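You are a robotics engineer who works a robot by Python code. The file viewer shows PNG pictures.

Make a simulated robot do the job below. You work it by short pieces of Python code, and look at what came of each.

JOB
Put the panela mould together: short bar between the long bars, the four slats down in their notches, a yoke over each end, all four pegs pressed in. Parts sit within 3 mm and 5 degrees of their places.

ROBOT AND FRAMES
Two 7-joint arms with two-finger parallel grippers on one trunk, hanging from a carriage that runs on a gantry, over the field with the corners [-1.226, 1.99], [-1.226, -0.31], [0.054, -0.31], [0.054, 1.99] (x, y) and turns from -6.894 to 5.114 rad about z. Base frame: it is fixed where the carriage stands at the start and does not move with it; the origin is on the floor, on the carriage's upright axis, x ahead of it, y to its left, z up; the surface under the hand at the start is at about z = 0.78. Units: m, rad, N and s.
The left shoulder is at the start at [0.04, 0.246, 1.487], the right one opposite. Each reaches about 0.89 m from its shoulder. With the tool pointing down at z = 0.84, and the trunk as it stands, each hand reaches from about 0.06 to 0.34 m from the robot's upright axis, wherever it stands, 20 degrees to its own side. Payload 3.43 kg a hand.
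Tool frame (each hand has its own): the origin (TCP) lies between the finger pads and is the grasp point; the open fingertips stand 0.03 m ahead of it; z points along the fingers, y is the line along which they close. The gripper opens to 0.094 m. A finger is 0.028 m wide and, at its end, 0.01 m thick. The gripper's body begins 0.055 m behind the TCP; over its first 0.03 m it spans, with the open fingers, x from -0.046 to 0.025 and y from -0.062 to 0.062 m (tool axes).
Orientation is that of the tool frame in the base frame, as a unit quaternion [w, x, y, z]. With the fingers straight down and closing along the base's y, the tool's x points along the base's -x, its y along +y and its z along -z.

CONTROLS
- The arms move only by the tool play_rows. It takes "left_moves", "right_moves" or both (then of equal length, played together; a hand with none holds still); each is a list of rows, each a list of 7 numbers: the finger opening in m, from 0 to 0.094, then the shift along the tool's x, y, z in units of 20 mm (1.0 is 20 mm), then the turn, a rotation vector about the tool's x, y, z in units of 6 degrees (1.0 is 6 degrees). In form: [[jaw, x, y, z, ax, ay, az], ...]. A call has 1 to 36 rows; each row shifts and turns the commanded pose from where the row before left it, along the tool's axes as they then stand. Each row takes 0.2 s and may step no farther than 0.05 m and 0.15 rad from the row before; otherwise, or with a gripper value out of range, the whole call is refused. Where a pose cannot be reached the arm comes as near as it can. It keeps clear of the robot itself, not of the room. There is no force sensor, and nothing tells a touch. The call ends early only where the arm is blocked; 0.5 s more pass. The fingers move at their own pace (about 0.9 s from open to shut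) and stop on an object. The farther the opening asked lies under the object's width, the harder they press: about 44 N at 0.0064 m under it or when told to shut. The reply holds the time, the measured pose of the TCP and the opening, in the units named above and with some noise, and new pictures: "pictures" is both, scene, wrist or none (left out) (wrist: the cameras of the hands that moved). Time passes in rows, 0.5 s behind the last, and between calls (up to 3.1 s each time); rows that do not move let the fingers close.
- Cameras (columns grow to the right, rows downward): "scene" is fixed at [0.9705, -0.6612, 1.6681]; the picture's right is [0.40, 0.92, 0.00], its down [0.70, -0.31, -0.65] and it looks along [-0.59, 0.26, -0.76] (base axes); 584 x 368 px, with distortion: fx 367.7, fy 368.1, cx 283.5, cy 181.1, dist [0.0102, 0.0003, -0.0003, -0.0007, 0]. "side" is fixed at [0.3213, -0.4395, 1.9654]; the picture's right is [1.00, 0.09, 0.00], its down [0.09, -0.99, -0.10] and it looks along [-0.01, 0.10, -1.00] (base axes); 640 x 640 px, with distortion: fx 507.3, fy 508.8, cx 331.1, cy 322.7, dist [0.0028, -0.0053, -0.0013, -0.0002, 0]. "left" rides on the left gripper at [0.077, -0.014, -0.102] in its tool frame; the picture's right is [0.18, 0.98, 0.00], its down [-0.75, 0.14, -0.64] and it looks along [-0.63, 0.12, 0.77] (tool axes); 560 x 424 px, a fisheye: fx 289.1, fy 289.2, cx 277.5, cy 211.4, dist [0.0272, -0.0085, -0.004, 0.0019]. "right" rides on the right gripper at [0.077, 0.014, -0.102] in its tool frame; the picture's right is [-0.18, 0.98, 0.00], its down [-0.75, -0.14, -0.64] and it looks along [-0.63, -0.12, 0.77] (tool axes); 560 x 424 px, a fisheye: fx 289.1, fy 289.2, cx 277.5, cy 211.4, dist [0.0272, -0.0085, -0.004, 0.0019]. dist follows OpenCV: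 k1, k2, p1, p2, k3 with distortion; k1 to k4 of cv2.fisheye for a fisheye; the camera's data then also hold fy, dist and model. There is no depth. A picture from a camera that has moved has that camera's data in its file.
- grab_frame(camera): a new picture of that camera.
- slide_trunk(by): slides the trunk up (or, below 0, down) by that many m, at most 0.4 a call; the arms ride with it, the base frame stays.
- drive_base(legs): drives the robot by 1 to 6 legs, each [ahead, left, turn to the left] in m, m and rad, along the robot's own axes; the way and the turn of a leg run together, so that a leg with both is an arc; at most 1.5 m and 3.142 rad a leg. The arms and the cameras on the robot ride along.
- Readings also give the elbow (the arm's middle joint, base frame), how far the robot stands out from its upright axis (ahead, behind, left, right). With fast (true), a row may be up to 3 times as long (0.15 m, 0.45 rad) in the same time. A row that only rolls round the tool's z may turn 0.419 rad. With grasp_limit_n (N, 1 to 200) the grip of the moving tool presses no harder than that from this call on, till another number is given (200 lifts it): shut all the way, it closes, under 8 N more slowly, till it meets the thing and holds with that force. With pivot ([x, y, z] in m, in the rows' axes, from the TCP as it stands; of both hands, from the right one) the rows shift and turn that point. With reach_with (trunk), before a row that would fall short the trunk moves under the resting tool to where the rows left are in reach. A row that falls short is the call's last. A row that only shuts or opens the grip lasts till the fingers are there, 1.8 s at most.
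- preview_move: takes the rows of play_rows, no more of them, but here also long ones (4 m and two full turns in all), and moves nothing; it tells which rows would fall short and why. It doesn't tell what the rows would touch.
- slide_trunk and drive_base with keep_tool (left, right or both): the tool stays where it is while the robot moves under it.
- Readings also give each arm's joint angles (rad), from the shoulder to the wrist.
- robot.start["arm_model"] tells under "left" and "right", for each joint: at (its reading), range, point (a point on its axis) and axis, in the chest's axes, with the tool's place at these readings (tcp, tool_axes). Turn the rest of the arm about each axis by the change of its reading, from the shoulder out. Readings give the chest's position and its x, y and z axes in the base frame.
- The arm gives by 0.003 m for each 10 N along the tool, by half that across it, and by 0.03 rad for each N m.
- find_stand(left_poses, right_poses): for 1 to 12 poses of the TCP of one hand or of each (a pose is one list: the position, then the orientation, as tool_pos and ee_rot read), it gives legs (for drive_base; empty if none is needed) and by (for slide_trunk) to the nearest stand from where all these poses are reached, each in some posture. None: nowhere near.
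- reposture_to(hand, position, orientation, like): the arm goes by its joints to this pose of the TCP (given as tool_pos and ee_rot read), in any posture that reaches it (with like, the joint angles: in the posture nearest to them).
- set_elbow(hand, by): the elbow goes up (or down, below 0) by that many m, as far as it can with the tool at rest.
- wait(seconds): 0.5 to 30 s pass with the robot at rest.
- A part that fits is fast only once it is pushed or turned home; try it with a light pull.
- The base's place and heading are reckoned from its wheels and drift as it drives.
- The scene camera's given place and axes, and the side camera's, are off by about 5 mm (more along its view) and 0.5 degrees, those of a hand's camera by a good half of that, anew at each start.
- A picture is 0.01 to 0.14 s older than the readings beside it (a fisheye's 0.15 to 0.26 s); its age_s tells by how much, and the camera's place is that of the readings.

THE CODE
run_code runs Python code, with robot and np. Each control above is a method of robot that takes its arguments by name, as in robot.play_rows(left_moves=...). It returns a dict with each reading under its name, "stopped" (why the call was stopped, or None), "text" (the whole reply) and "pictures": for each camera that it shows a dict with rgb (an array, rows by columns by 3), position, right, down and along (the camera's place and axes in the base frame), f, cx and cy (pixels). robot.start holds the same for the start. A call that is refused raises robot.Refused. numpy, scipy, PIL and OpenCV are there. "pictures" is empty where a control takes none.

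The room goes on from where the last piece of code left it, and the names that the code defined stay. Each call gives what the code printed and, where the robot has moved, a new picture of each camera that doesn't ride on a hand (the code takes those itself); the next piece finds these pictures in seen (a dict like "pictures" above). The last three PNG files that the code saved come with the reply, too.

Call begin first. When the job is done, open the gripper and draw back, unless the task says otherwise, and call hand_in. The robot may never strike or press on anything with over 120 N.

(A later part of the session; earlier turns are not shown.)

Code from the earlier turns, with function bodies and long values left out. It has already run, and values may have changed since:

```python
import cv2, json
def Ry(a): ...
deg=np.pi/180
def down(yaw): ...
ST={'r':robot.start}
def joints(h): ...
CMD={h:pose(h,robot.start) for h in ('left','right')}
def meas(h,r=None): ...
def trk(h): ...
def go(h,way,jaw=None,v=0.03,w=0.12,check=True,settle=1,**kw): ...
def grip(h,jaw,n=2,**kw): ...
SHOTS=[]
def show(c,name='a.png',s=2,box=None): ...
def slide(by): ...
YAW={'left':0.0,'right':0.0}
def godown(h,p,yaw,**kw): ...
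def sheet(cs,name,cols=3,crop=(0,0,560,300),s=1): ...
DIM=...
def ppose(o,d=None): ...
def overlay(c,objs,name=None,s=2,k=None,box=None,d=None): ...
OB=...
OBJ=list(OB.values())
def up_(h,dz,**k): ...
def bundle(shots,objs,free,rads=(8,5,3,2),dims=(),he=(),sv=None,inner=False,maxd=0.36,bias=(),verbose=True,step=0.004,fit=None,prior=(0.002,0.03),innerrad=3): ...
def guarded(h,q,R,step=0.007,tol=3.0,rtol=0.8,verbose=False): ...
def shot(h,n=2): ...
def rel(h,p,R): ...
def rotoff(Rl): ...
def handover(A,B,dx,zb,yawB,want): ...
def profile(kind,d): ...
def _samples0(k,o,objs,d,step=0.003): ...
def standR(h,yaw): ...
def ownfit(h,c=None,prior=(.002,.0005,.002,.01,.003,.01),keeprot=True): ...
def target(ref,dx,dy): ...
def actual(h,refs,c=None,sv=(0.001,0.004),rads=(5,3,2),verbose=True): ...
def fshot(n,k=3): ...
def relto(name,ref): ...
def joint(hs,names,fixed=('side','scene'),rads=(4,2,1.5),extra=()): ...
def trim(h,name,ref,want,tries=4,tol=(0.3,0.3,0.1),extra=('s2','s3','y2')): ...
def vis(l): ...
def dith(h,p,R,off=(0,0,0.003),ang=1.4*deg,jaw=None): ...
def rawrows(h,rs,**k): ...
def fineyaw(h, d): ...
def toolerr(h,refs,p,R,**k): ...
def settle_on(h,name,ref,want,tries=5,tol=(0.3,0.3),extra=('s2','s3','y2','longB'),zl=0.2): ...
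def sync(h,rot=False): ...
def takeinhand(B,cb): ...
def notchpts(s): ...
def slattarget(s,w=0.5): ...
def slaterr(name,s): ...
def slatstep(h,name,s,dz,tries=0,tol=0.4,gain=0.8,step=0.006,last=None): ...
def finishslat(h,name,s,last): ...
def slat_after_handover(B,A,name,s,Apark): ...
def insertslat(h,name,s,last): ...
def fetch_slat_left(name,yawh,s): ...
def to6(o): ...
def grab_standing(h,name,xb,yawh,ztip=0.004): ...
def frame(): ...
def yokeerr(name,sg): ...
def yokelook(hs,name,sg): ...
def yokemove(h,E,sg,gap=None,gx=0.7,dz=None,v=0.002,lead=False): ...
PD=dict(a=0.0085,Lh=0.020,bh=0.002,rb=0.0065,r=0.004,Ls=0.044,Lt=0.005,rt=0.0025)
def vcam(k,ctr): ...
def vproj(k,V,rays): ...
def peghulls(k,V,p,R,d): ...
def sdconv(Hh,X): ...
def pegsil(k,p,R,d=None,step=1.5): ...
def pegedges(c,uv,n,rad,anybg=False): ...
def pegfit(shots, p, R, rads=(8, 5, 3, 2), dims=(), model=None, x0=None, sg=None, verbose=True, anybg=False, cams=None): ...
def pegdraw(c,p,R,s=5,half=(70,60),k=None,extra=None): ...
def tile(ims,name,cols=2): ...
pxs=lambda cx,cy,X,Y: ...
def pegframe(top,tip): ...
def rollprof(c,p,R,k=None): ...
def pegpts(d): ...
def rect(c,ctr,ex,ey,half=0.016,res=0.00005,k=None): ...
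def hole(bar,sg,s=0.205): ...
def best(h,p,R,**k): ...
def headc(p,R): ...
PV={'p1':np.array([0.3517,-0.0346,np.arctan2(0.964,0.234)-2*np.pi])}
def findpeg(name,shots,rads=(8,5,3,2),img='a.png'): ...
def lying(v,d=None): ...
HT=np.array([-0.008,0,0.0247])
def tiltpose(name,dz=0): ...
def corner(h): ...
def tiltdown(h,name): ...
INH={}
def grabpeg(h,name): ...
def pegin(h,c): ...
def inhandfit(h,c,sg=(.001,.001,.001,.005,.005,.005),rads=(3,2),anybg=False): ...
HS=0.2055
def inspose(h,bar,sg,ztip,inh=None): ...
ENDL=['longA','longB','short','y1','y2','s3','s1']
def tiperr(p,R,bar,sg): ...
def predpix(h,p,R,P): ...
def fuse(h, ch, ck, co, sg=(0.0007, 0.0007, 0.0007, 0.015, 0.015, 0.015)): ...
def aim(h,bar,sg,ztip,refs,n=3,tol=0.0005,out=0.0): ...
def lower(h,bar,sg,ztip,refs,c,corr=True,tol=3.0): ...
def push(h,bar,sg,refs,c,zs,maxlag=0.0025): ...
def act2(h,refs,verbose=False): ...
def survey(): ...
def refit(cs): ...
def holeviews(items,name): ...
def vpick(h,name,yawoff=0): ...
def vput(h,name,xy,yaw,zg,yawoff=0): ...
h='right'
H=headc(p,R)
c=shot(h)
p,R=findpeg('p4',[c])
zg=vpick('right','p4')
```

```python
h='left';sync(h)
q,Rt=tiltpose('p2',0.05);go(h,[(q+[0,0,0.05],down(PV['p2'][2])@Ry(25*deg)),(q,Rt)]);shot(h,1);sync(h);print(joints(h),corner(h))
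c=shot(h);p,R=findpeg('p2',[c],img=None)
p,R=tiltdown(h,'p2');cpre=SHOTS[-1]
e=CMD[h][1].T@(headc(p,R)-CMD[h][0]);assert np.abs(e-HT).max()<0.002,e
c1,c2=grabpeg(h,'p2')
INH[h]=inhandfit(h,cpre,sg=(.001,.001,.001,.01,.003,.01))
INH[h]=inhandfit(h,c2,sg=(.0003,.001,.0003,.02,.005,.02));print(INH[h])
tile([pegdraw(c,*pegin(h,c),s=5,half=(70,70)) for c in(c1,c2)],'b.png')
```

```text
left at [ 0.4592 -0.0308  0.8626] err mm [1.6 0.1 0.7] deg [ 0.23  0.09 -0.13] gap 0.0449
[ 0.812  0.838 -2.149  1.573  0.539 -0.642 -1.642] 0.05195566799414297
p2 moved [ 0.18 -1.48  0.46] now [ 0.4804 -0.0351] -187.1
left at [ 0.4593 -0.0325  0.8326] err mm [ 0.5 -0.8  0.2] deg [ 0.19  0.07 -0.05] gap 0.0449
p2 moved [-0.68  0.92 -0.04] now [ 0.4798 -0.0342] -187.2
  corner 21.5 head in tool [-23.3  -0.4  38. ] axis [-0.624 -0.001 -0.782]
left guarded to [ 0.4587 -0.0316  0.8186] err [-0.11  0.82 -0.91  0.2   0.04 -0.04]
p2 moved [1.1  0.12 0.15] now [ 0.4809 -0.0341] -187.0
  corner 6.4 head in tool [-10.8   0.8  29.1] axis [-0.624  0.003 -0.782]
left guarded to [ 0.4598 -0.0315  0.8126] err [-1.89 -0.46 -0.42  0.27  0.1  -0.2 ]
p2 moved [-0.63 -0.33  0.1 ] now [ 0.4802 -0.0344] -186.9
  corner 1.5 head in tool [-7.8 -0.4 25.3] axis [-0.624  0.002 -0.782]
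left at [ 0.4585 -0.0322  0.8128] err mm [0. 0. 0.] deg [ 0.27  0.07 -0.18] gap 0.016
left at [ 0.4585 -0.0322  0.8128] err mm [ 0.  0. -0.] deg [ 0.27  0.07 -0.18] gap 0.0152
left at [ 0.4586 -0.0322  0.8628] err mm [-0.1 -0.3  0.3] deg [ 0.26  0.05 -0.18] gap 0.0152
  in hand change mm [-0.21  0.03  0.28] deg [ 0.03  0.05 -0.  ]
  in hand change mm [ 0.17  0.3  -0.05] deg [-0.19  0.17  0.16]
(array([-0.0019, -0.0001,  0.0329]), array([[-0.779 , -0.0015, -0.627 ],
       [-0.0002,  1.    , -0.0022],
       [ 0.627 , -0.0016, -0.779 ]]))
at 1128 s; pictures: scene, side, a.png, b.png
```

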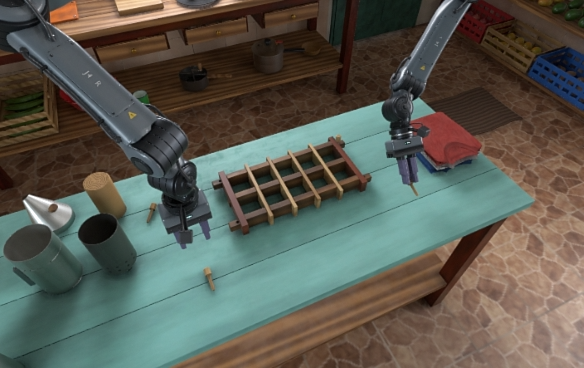

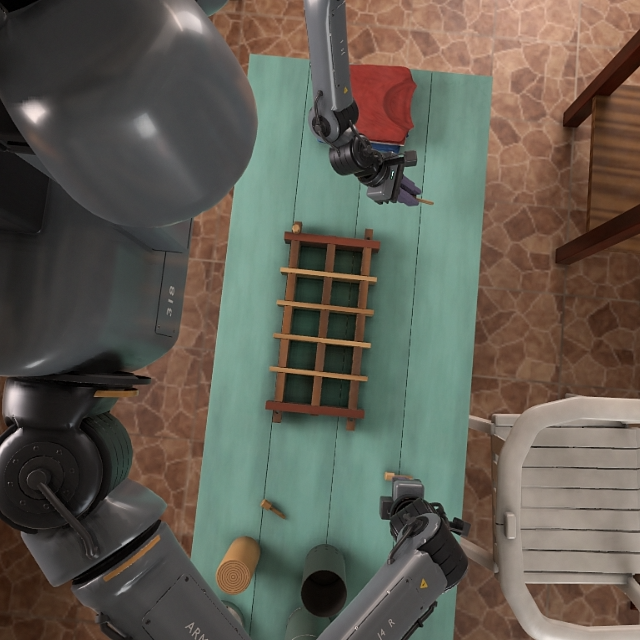

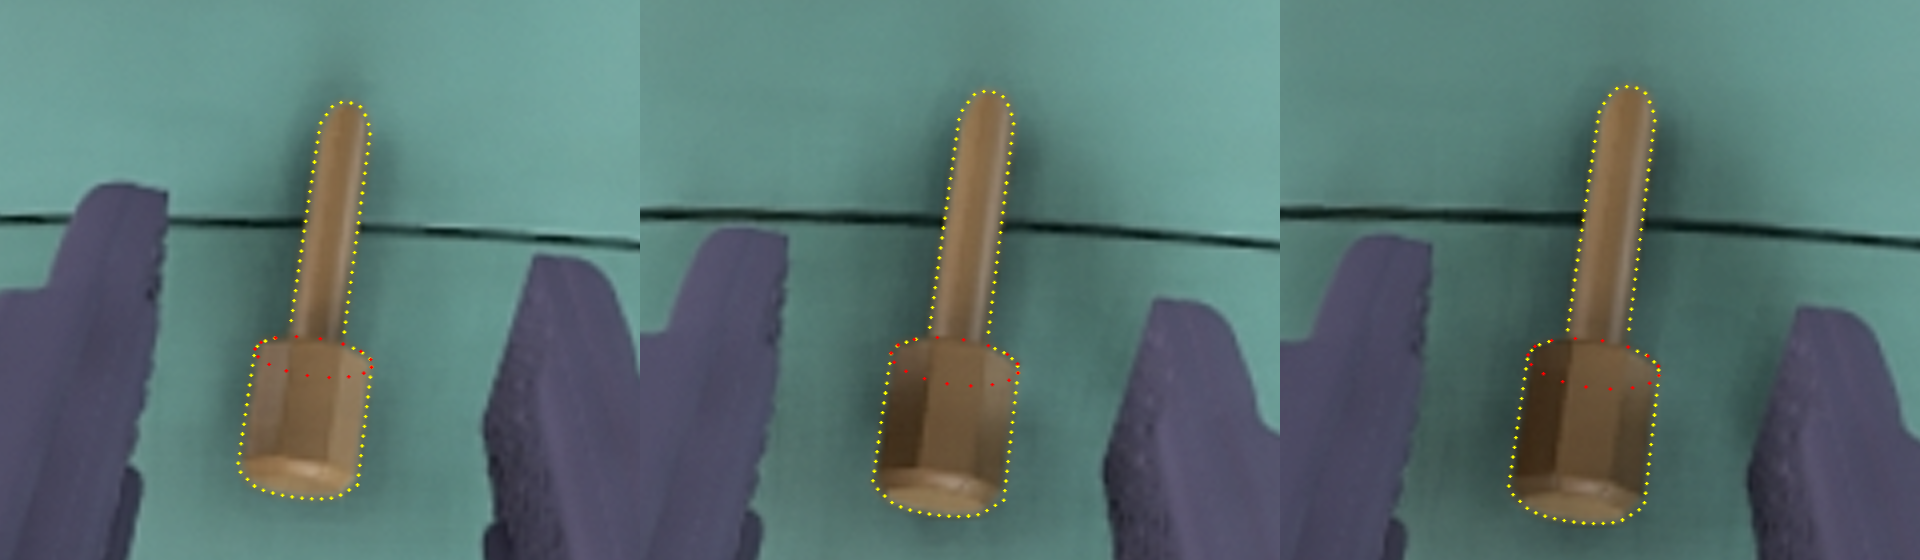

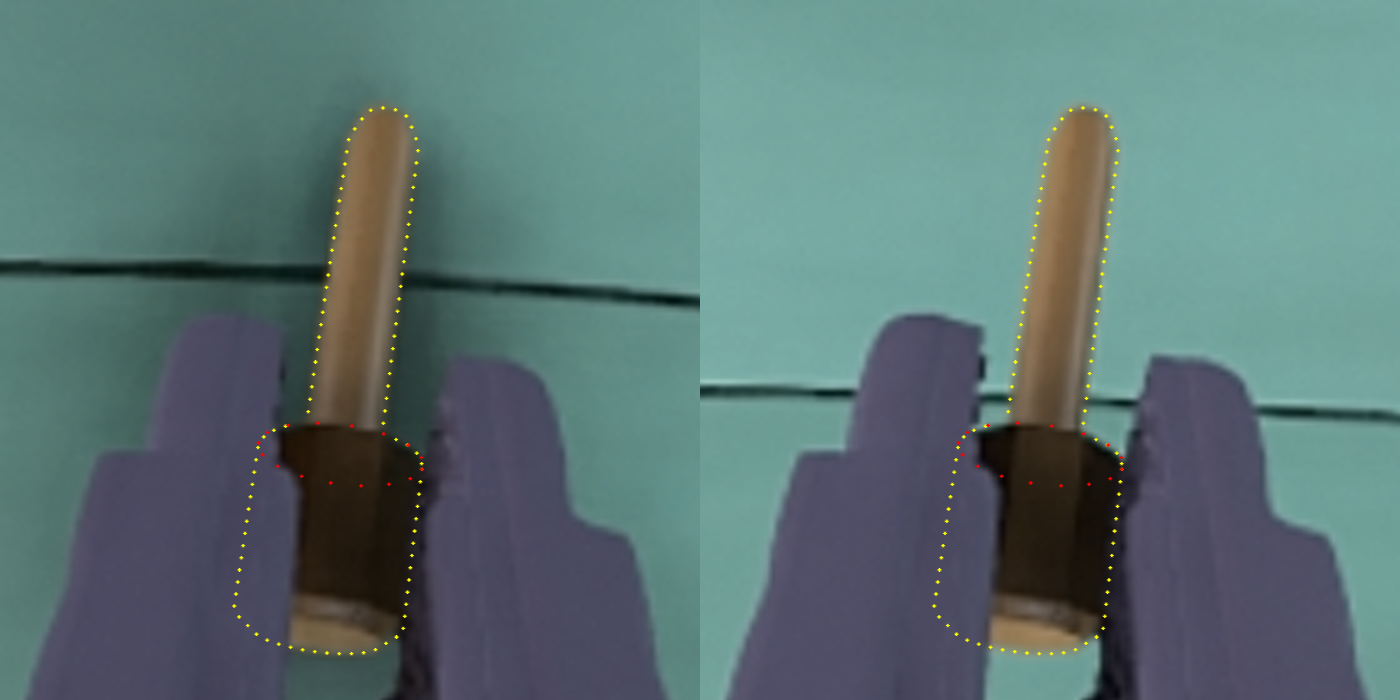

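```python
def aim(h,bar,sg,ztip,refs,n=4,tol=0.0005,out=0.0):
    for i in range(n+1):
        c=act2(h,refs);p,R=pegin(h,c);e=tiperr(p,R,bar,sg);e[1]-=sg*out;dz=ztip-(p-R[:,2]*PD['Ls'])[2]
        if (np.linalg.norm(e)<tol and abs(dz)<0.0015) or i==n:return c,e
        tgt=CMD[h][0]-e+[0,0,dz]
        if abs(dz)<0.002:go(h,[(CMD[h][0]+[0,0,0.003]-e,CMD[h][1]),(tgt,CMD[h][1])],v=0.01,quiet=True,check=False)
        else:guarded(h,tgt,CMD[h][1],step=0.02,tol=3.5)
        shot(h,1);sync(h)
def lower(h,bar,sg,ztip,refs,c,corr=True,tol=3.0,out=0.0):
    p,R=pegin(h,c);q,ex,ey=hole(bar,sg,HS+out);t=p-R[:,2]*PD['Ls'];e=t-q
    guarded(h,CMD[h][0]+np.r_[-e[:2]*corr,ztip-t[2]],CMD[h][1],step=0.014,tol=tol)
    c=act2(h,refs);tiperr(*pegin(h,c),bar,sg);return c
def push(h,bar,sg,refs,c,zs,maxlag=0.0025,gain=0.7):
    ims=[]
    p,R=pegin(h,c);zt0=(p-R[:,2]*PD['Ls'])[2];off=CMD[h][0][2]-zt0
    for z in zs:
        p,R=pegin(h,c);q,ex,ey=hole(bar,sg,HS);e=p-R[:,2]*PD['Ls']-q
        xy=CMD[h][0][:2]-e[:2]*gain
        go(h,(np.r_[xy,z+off],CMD[h][1]),v=0.0035,check=False,quiet=True,settle=0)
        c=act2(h,refs);p,R=pegin(h,c);zt=(p-R[:,2]*PD['Ls'])[2]
        print('aim %.4f lag %.1f trk'%(z,(zt-z)*1000),np.round(trk(h),1),end='');tiperr(p,R,bar,sg);ims.append(pegdraw(c,p,R,s=4,half=(60,75)))
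        if zt-z>maxlag:break
    tile(ims,'a.png',cols=min(4,len(ims)));return c
q,Rt=inspose(h,'longB',1,0.845);print(q)
yw=PV['p2'][2];sync(h)
go(h,(np.array([0.44,-0.05,0.95]),down(yw)));YAW[h]=yw
godown(h,[0.39,-0.09,0.96],-90*deg)
go(h,[(q+[0,0,0.02],Rt),(q,Rt)],v=0.02);shot(h,1);sync(h);print(joints(h))
c=act2(h,ENDL,True);print(np.round(c['dv']*1000,2));overlay(c,OBJ,'b.png')
c,e=aim(h,'longB',1,0.829,ENDL)
assert np.linalg.norm(e)<0.0009
c=lower(h,'longB',1,0.8172,ENDL,c);tile([pegdraw(c,*pegin(h,c),s=6,half=(70,80),extra=hole('longB',1,HS)[0])],'a.png',cols=1)
```

```text
[ 0.3835 -0.1097  0.9127]
left at [ 0.44 -0.05  0.95] err mm [-0.1  0.7  0.4] deg [-0.01 -0.11 -0.11] gap 0.0152
left at [ 0.39 -0.09  0.96] err mm [-0.7 -0.2 -0.6] deg [ 0.28  0.16 -0.17] gap 0.0152
left at [ 0.3835 -0.1097  0.9127] err mm [-0.5  0.8 -0.4] deg [-0.04  0.05  0.08] gap 0.0152
[ 0.651  0.988 -1.487  1.662 -0.578  0.108  0.401]
  n 1327 med 0.242 in.5 0.74
[-0.2   0.25  0.84 -1.78 -2.66  1.2 ]
  tip err x -0.83 out 1.33  z 0.8455 | lean x -0.08 out 0.12 deg
left guarded to [ 0.3835 -0.1098  0.8958] err [-0.04 -0.68 -0.85  0.01  0.08  0.14]
  tip err x -0.13 out -0.65  z 0.8280 | lean x -0.06 out 0.07 deg
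  tip err x -0.33 out -0.66  z 0.8293 | lean x -0.08 out 0.05 deg
  tip err x 0.21 out 0.41  z 0.8291 | lean x -0.07 out 0.08 deg
left guarded to [ 0.3836 -0.1092  0.884 ] err [-0.79 -2.01  0.65 -0.11  0.14  0.02]
  tip err x -0.52 out -1.03  z 0.8176 | lean x -0.06 out 0.05 deg
at 1142 s; pictures: scene, side, b.png, a.png
```

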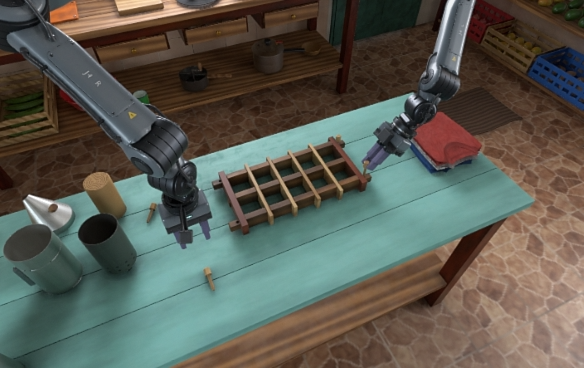

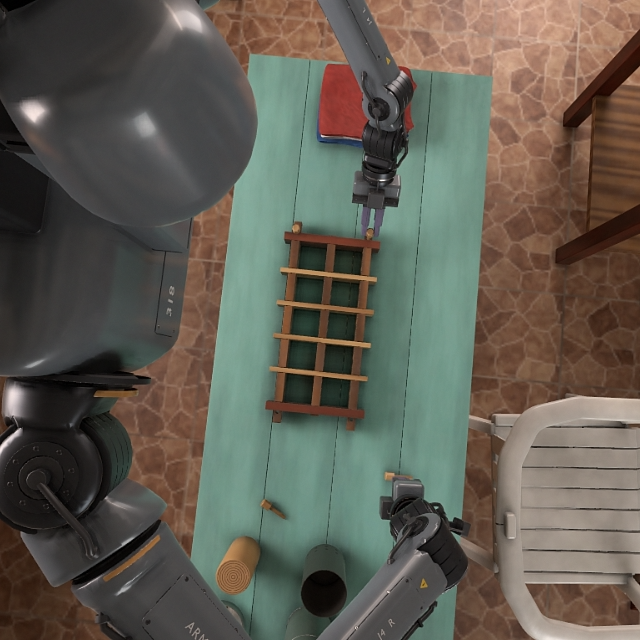

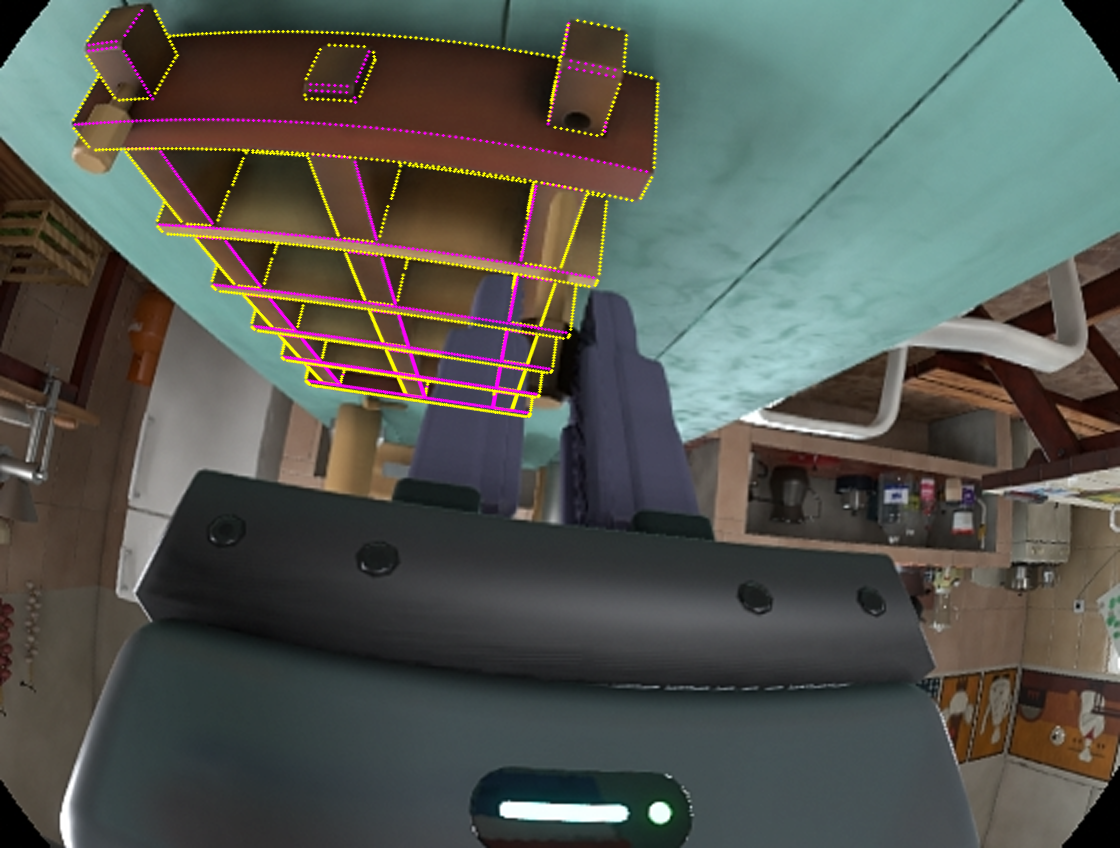

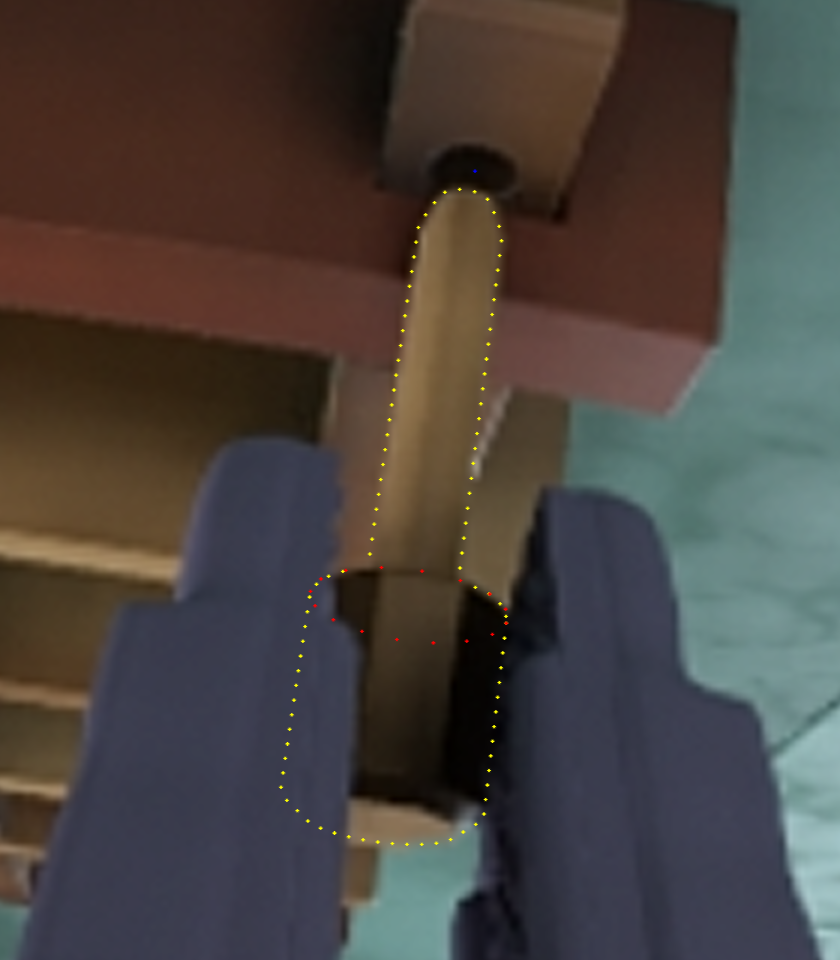

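```python
sync(h)
c=push(h,'longB',1,ENDL,c,[0.8125,0.806,0.799,0.792,0.7865],gain=0.9)
p,R=pegin(h,c)
if (p-R[:,2]*PD['Ls'])[2]<0.789:
    c=push(h,'longB',1,ENDL,c,[0.783,0.780,0.777],maxlag=0.008,gain=0.5)
```

```text
aim 0.8125 lag -0.4 trk [ 0.3 -0.2 -0.2 -0.1  0.1  0.2]  tip err x 0.21 out 0.22  z 0.8121 | lean x -0.02 out 0.06 deg
aim 0.8060 lag -1.1 trk [ 0.7 -1.  -0.5 -0.1  0.1  0.1]  tip err x 0.66 out -0.73  z 0.8049 | lean x 0.04 out 0.12 deg
aim 0.7990 lag -0.4 trk [ 1.6  0.4  0.1 -0.   0.1  0.2]  tip err x 0.39 out 0.01  z 0.7986 | lean x -0.01 out 0.19 deg
aim 0.7920 lag 0.2 trk [ 0.9 -0.4  0.3 -0.1  0.   0.2]  tip err x -0.09 out -0.06  z 0.7922 | lean x -0.09 out 0.15 deg
aim 0.7865 lag -0.5 trk [ 1.4 -0.1 -0.2 -0.2  0.1  0.2]  tip err x 0.10 out 0.35  z 0.7860 | lean x -0.05 out 0.27 deg
aim 0.7830 lag 1.2 trk [ 2.2 -0.   1.2 -0.3  0.   0.1]  tip err x 0.34 out 0.16  z 0.7842 | lean x -0.08 out 0.35 deg
left at [ 0.3822 -0.1096  0.8476] err mm [2.9 0.6 3.5] deg [-0.52  0.18  0.06] gap 0.0152
aim 0.7800 lag 4.0 trk [ 2.9  0.6  3.3 -0.5  0.2  0.1]  tip err x 0.39 out 0.04  z 0.7840 | lean x 0.05 out 0.59 deg
left at [ 0.382  -0.1096  0.8446] err mm [3.1 0.4 6.2] deg [-0.84  0.22 -0.17] gap 0.0152
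aim 0.7770 lag 7.1 trk [ 3.2  0.4  6.  -0.9  0.2 -0.1]  tip err x 0.66 out 0.12  z 0.7841 | lean x -0.02 out 0.94 deg
at 1152 s; pictures: scene, side, a.png
```

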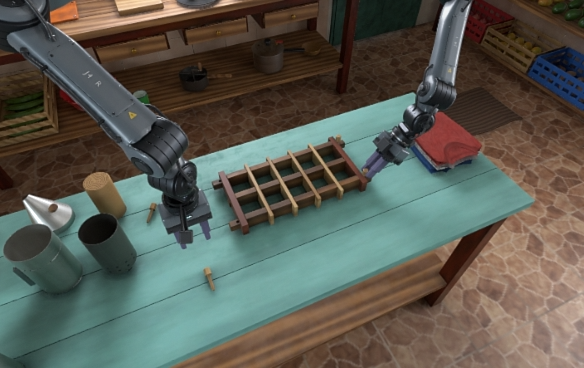

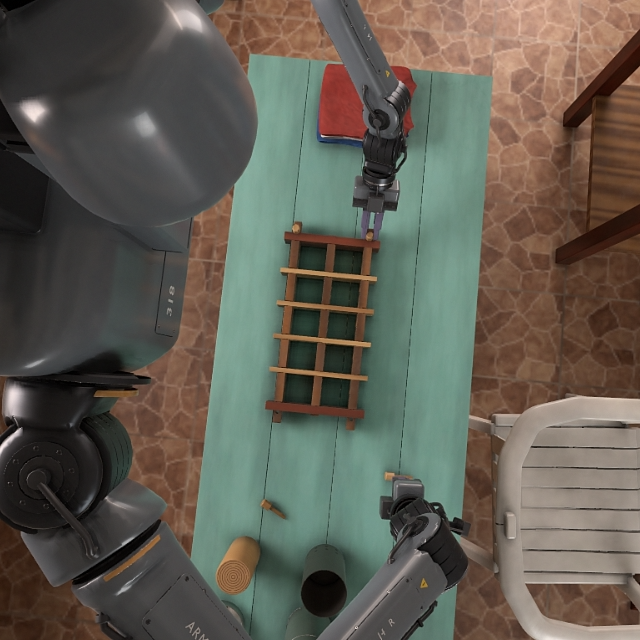

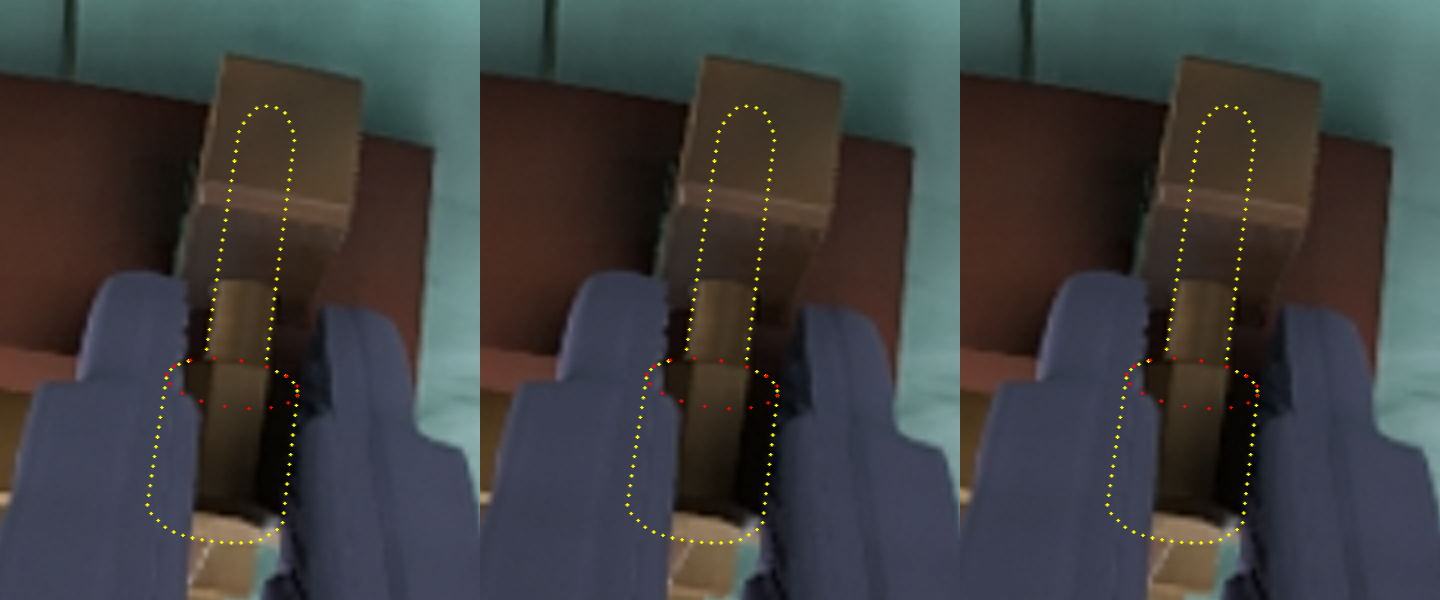

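```python
def letgo(h,bar,sg,refs,ease=0.006):
    up_(h,ease,v=0.0035,settle=0);c=act2(h,refs);tiperr(*pegin(h,c),bar,sg)
    grip(h,0.024);grip(h,0.04);ca=act2(h,refs)
    sync(h);go(h,(CMD[h][0]-CMD[h][1][:,2]*0.05,CMD[h][1]),v=0.012);cb=act2(h,refs)
    q=hole(bar,sg,HS)[0];pp=np.r_[q[:2],0.8272];tile([pegdraw(x,pp,np.eye(3),s=6,half=(60,65)) for x in(ca,cb)],'c.png')
letgo(h,'longB',1,ENDL)
sync('right');godown('right',[0.40,-0.6,0.96],90*deg)
S2=survey();refit(S2+[fshot('side')])
sheet(S2,'a.png',cols=2,crop=(0,0,560,300),s=1.5)
```

```text
left at [ 0.382  -0.1096  0.8506] err mm [3.6 0.1 0.7] deg [-0.41 -0.08 -0.17] gap 0.0152
  tip err x 0.75 out 0.09  z 0.7841 | lean x -0.27 out 0.42 deg
left at [ 0.382  -0.1096  0.8506] err mm [ 1.6  1.9 -0.6] deg [ 0.12 -0.24 -0.01] gap 0.0244
left at [ 0.382  -0.1096  0.8506] err mm [ 1.7  1.9 -0.5] deg [ 0.12 -0.24 -0.01] gap 0.0403
left at [ 0.3838 -0.0764  0.8891] err mm [ 1.9 -2.  -0.5] deg [ 0.13 -0.39 -0.08] gap 0.0403
right at [ 0.4  -0.6   0.96] err mm [ 0.3  0.2 -0.4] deg [-0.35  0.1  -0.21] gap 0.0444
  n 4801 med 0.199 in.5 0.8
{'longA': [0.01, -0.5, 0.0], 'longB': [0.16, 1.22, 0.0], 'short': [0.05, -0.07, 0.0], 'y1': [-0.17, -0.53, 0.0], 'y2': [0.1, 0.06, 0.0], 's1': [0.19, -0.01, 0.0], 's2': [0.08, -0.31, 0.0], 's3': [0.11, 0.02, 0.0], 's4': [0.07, -0.3, 0.0]}
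  yoke dx [-0.37 -0.35  0.36] gap [1.55 0.54 1.2 ] dz [0. 0. 0.] yaw 0.38 roll -0.0 frame [ 300.  -336.4] -0.22
  yoke dx [ 0.17  0.61 -0.51] gap [-0.    0.52 -0.62] dz [0. 0. 0.] yaw 0.04 roll -0.0 frame [ 300.  -336.4] -0.22
  slat-notch dx [-0.41 -0.31  0.02] dy [-0.34  0.32 -0.68] dz [0. 0. 0.] yaw 0.01 roll 0.0
  slat-notch dx [-0.11  0.08  0.05] dy [-0.2   0.35 -0.76] dz [0. 0. 0.] yaw -0.06 roll 0.0
  slat-notch dx [-0.22  0.05 -0.34] dy [-1.11 -0.22 -1.  ] dz [0. 0. 0.] yaw 0.17 roll 0.0
  slat-notch dx [-0.06  0.3  -0.45] dy [-0.92 -0.11 -0.96] dz [0. 0. 0.] yaw 0.11 roll 0.0
at 1173 s; pictures: scene, side, c.png, a.png
```

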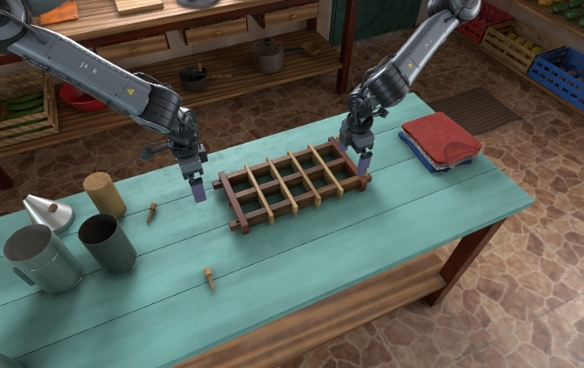

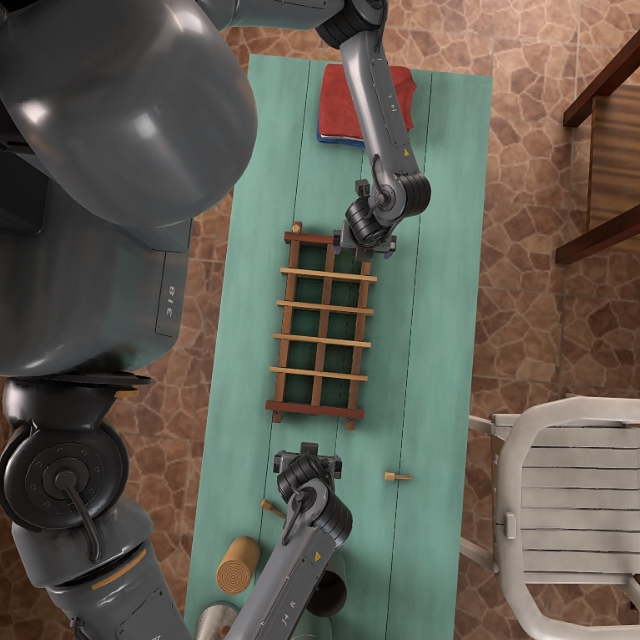

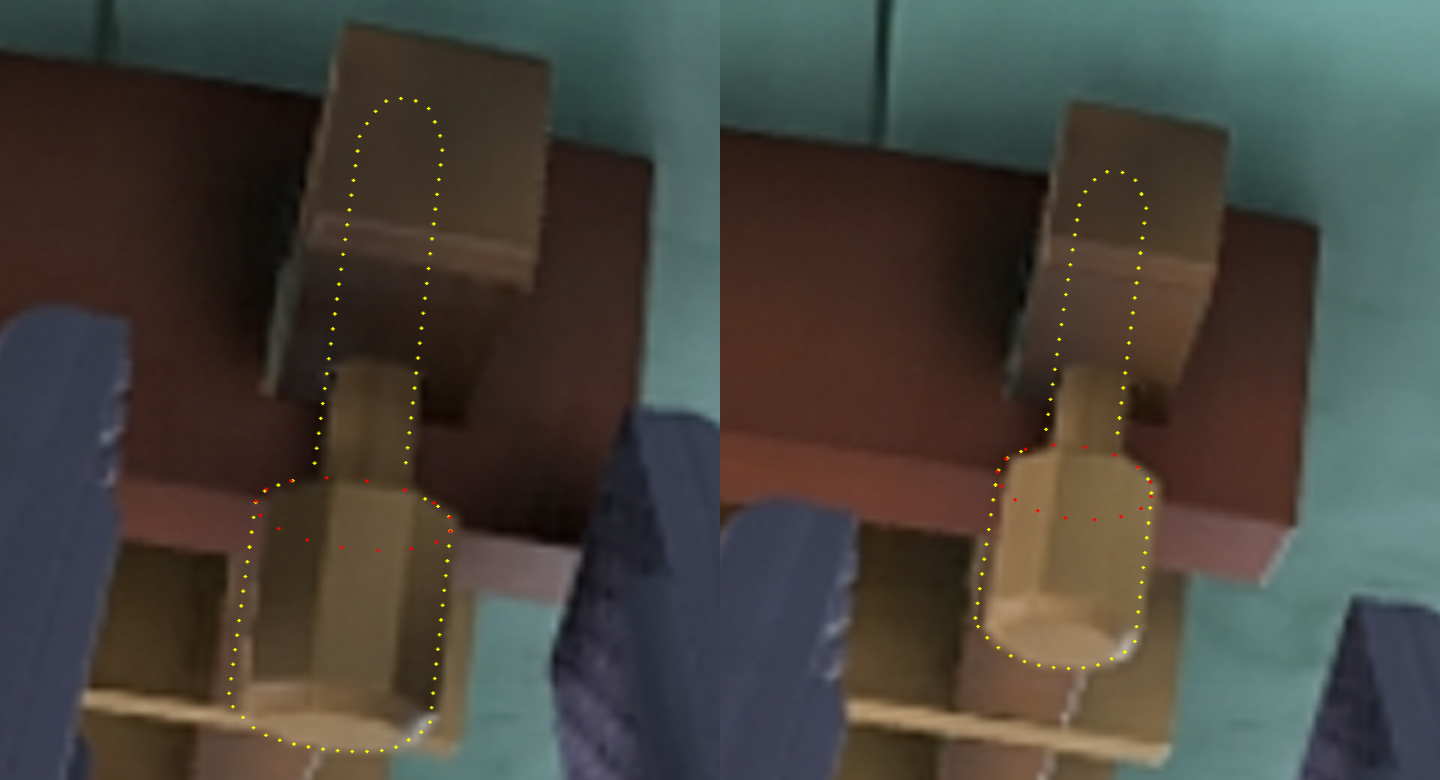

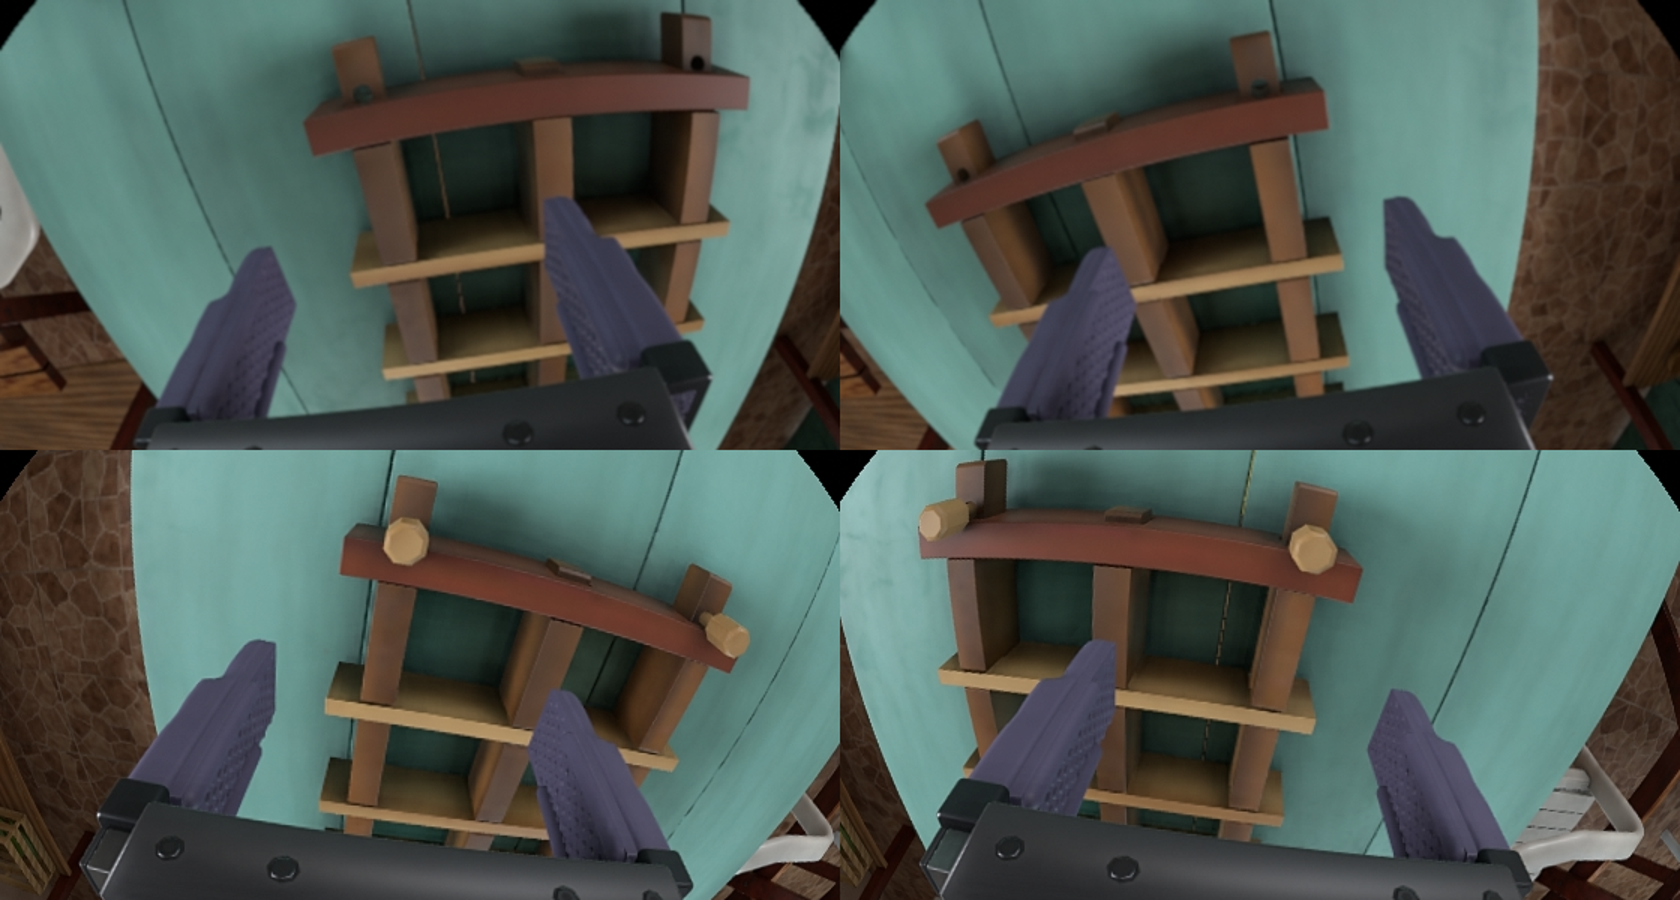

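```python
h='right';ENDR=['longA','longB','short','y1','y2','s4','s2']
sync('left');up_('left',0.03,quiet=True)
py,Ry_=ppose(OB['y1']);m,ex,ey,fy=frame();print(py,fy/deg)
Rt=down(90*deg+fy);face=py-ey*0.009;t0=face-ey*0.014;t0[2]=DIM['z0']+0.042
sync(h);go(h,(t0-ey*0.012+[0,0,0.07],Rt),jaw=0.05);shot(h,1);sync(h)
c=act2(h,ENDR,True);print(np.round(c['dv']*1000,2));i0=overlay(c,OBJ,s=2,box=(100,0,460,250))
go(h,(t0-ey*0.012,Rt),v=0.015);shot(h,1);sync(h)
c=act2(h,ENDR,True);dv=c['dv'];pt=c['cmd'][0]+dv[:3];print('to face mm',np.round((t0-pt)*1000,2));i1=overlay(c,OBJ,s=2,box=(100,0,460,250))
tile([i0,i1],'a.png')
```

```text
[ 0.2991 -0.529   0.8026] -0.222457950569802
right at [ 0.299  -0.564   0.8921] err mm [-2.5  0.4 -1.1] deg [-0.3  -0.19  0.17] gap 0.0739
  n 547 med 0.229 in.5 0.78
[-0.4  -1.54 -0.45  0.79  0.3   0.9 ]
right at [ 0.299  -0.564   0.8221] err mm [ 1.  -0.9 -0.1] deg [-0.28 -0.22  0.16] gap 0.0503
  n 283 med 0.31 in.5 0.75
to face mm [-1.01 13.55 -0.1 ]
at 1179 s; pictures: scene, side, a.png
```

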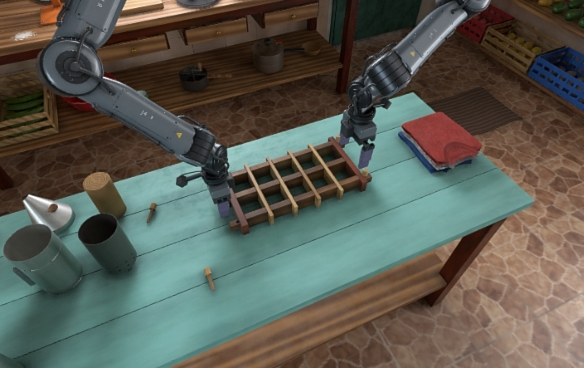

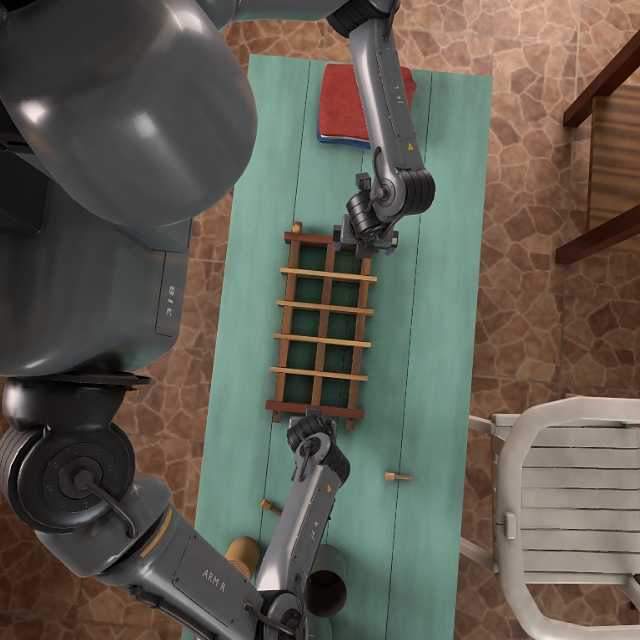

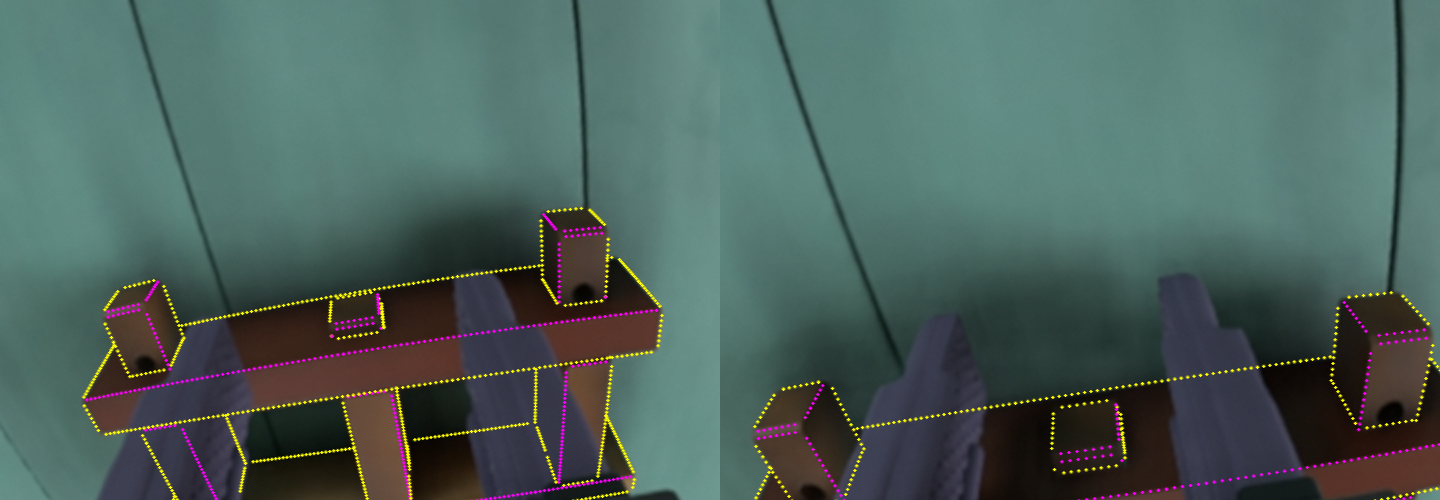

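```python
cl0=act2('left',ENDL);ref=cl0['dv'].copy()
def framemove():
    c=shot('left');c['cmd']=cl0['cmd'];c['dv']=ref.copy();os_=[dict(OB[k],v=np.array(OB[k]['v'],float)) for k in OB];nm=list(OB)
    bundle([c],os_,os_,rads=(4,2),inner=True,step=0.003,verbose=False,maxd=0.5)
    return {k:float(round((ppose(o)[0]-ppose(OB[k])[0])[1]*1000,2)) for k,o in zip(nm,os_)}
print(framemove())
start=pt.copy();tot=0
for d in(0.011,0.0035,0.002):
    guarded(h,CMD[h][0]+ey*d,CMD[h][1],step=0.004);shot(h,1);print('past face',round(float((meas(h)[0]+dv[:3]-t0)@ey*1000),2),framemove())
```

```text
{'longA': 0.06, 'longB': 0.17, 'short': -0.66, 'y1': 0.0, 'y2': 0.06, 's1': -0.03, 's2': -0.59, 's3': -0.02, 's4': 0.0}
right guarded to [ 0.3009 -0.5539  0.8223] err [-0.23 -0.22  0.79 -0.29 -0.23  0.15]
past face -3.13 {'longA': 0.16, 'longB': 0.22, 'short': -0.59, 'y1': 0.0, 'y2': 0.06, 's1': -0.01, 's2': -0.46, 's3': 0.0, 's4': 0.0}
right guarded to [ 0.3009 -0.5504  0.8223] err [-0.91 -0.96  0.   -0.34 -0.2   0.08]
past face 0.04 {'longA': 0.43, 'longB': 0.43, 'short': 0.37, 'y1': 0.0, 'y2': 0.36, 's1': 0.29, 's2': -0.17, 's3': 0.29, 's4': 0.0}
right guarded to [ 0.3009 -0.5484  0.8223] err [-0.71 -2.18  0.28 -0.35 -0.19  0.07]
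past face 0.61 {'longA': 1.02, 'longB': 0.89, 'short': 0.09, 'y1': 0.0, 'y2': 0.89, 's1': 0.92, 's2': 0.48, 's3': 0.83, 's4': 0.0}
at 1184 s; pictures: scene, side
```

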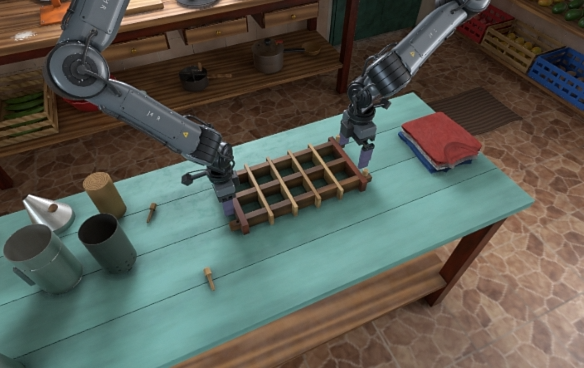

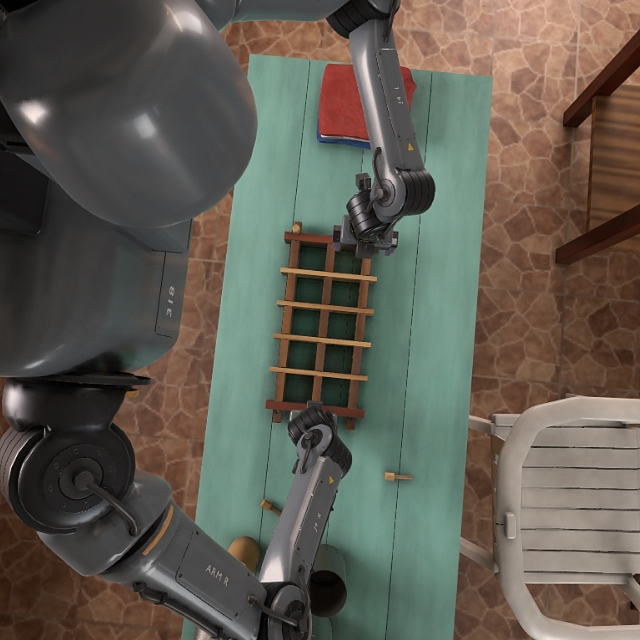

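```python
go(h,(CMD[h][0]-ey*0.012,CMD[h][1]),v=0.006);sync(h);up_(h,0.11,v=0.02)
S2=survey()
for k in OB:OB[k]['v'][1]+=0.0009
OB['y1']['v'][1]+=0.001
refit(S2+[fshot('side')])
sheet(S2,'a.png',cols=2,crop=(0,0,560,300),s=1.5)
holeviews([(S2[0],'longB',-1),(S2[1],'longA',-1)],'b.png')
```

```text
right at [ 0.3008 -0.5604  0.8223] err mm [0.7 0.3 0.1] deg [-0.21 -0.16  0.17] gap 0.0503
right at [ 0.3016 -0.5601  0.9324] err mm [-0.9 -0.   1.7] deg [-0.26 -0.11  0.14] gap 0.0503
right at [ 0.37   -0.4969  0.915 ] err mm [ 0.5  3.1 -2.6] deg [-0.21 -0.04 -0.1 ] gap 0.0938
right at [ 0.23   -0.4969  0.915 ] err mm [ 0.1 -1.5 -3.2] deg [-0.2  -0.09 -0.06] gap 0.0938
  n 4797 med 0.204 in.5 0.79
{'longA': [0.15, -0.16, 0.0], 'longB': [-0.02, -0.28, 0.0], 'short': [0.07, 0.6, 0.0], 'y1': [0.04, -0.52, 0.0], 'y2': [0.12, -0.31, 0.0], 's1': [0.05, -0.29, 0.0], 's2': [0.04, -0.68, 0.0], 's3': [0.11, -0.26, 0.0], 's4': [-0.07, -0.6, 0.0]}
  yoke dx [-0.55 -0.45  0.52] gap [0.62 0.66 0.73] dz [0. 0. 0.] yaw 0.18 roll 0.0 frame [ 300.  -335.4] -0.22
  yoke dx [ 0.21  0.74 -0.46] gap [-0.08 -0.39 -0.73] dz [0. 0. 0.] yaw -0.01 roll -0.0 frame [ 300.  -335.4] -0.22
  slat-notch dx [-0.68 -0.49  0.03] dy [-0.69 -0.88 -1.1 ] dz [0. 0. 0.] yaw -0.03 roll 0.0
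  slat-notch dx [-0.24  0.03  0.13] dy [-0.62 -0.93 -1.27] dz [0. 0. 0.] yaw -0.12 roll 0.0
  slat-notch dx [-0.31  0.04 -0.29] dy [-1.17 -1.12 -1.09] dz [0. 0. 0.] yaw 0.13 roll 0.0
  slat-notch dx [-0.06  0.38 -0.38] dy [-1.   -0.97 -0.96] dz [0. 0. 0.] yaw 0.12 roll 0.0
at 1197 s; pictures: scene, side, a.png, b.png
```

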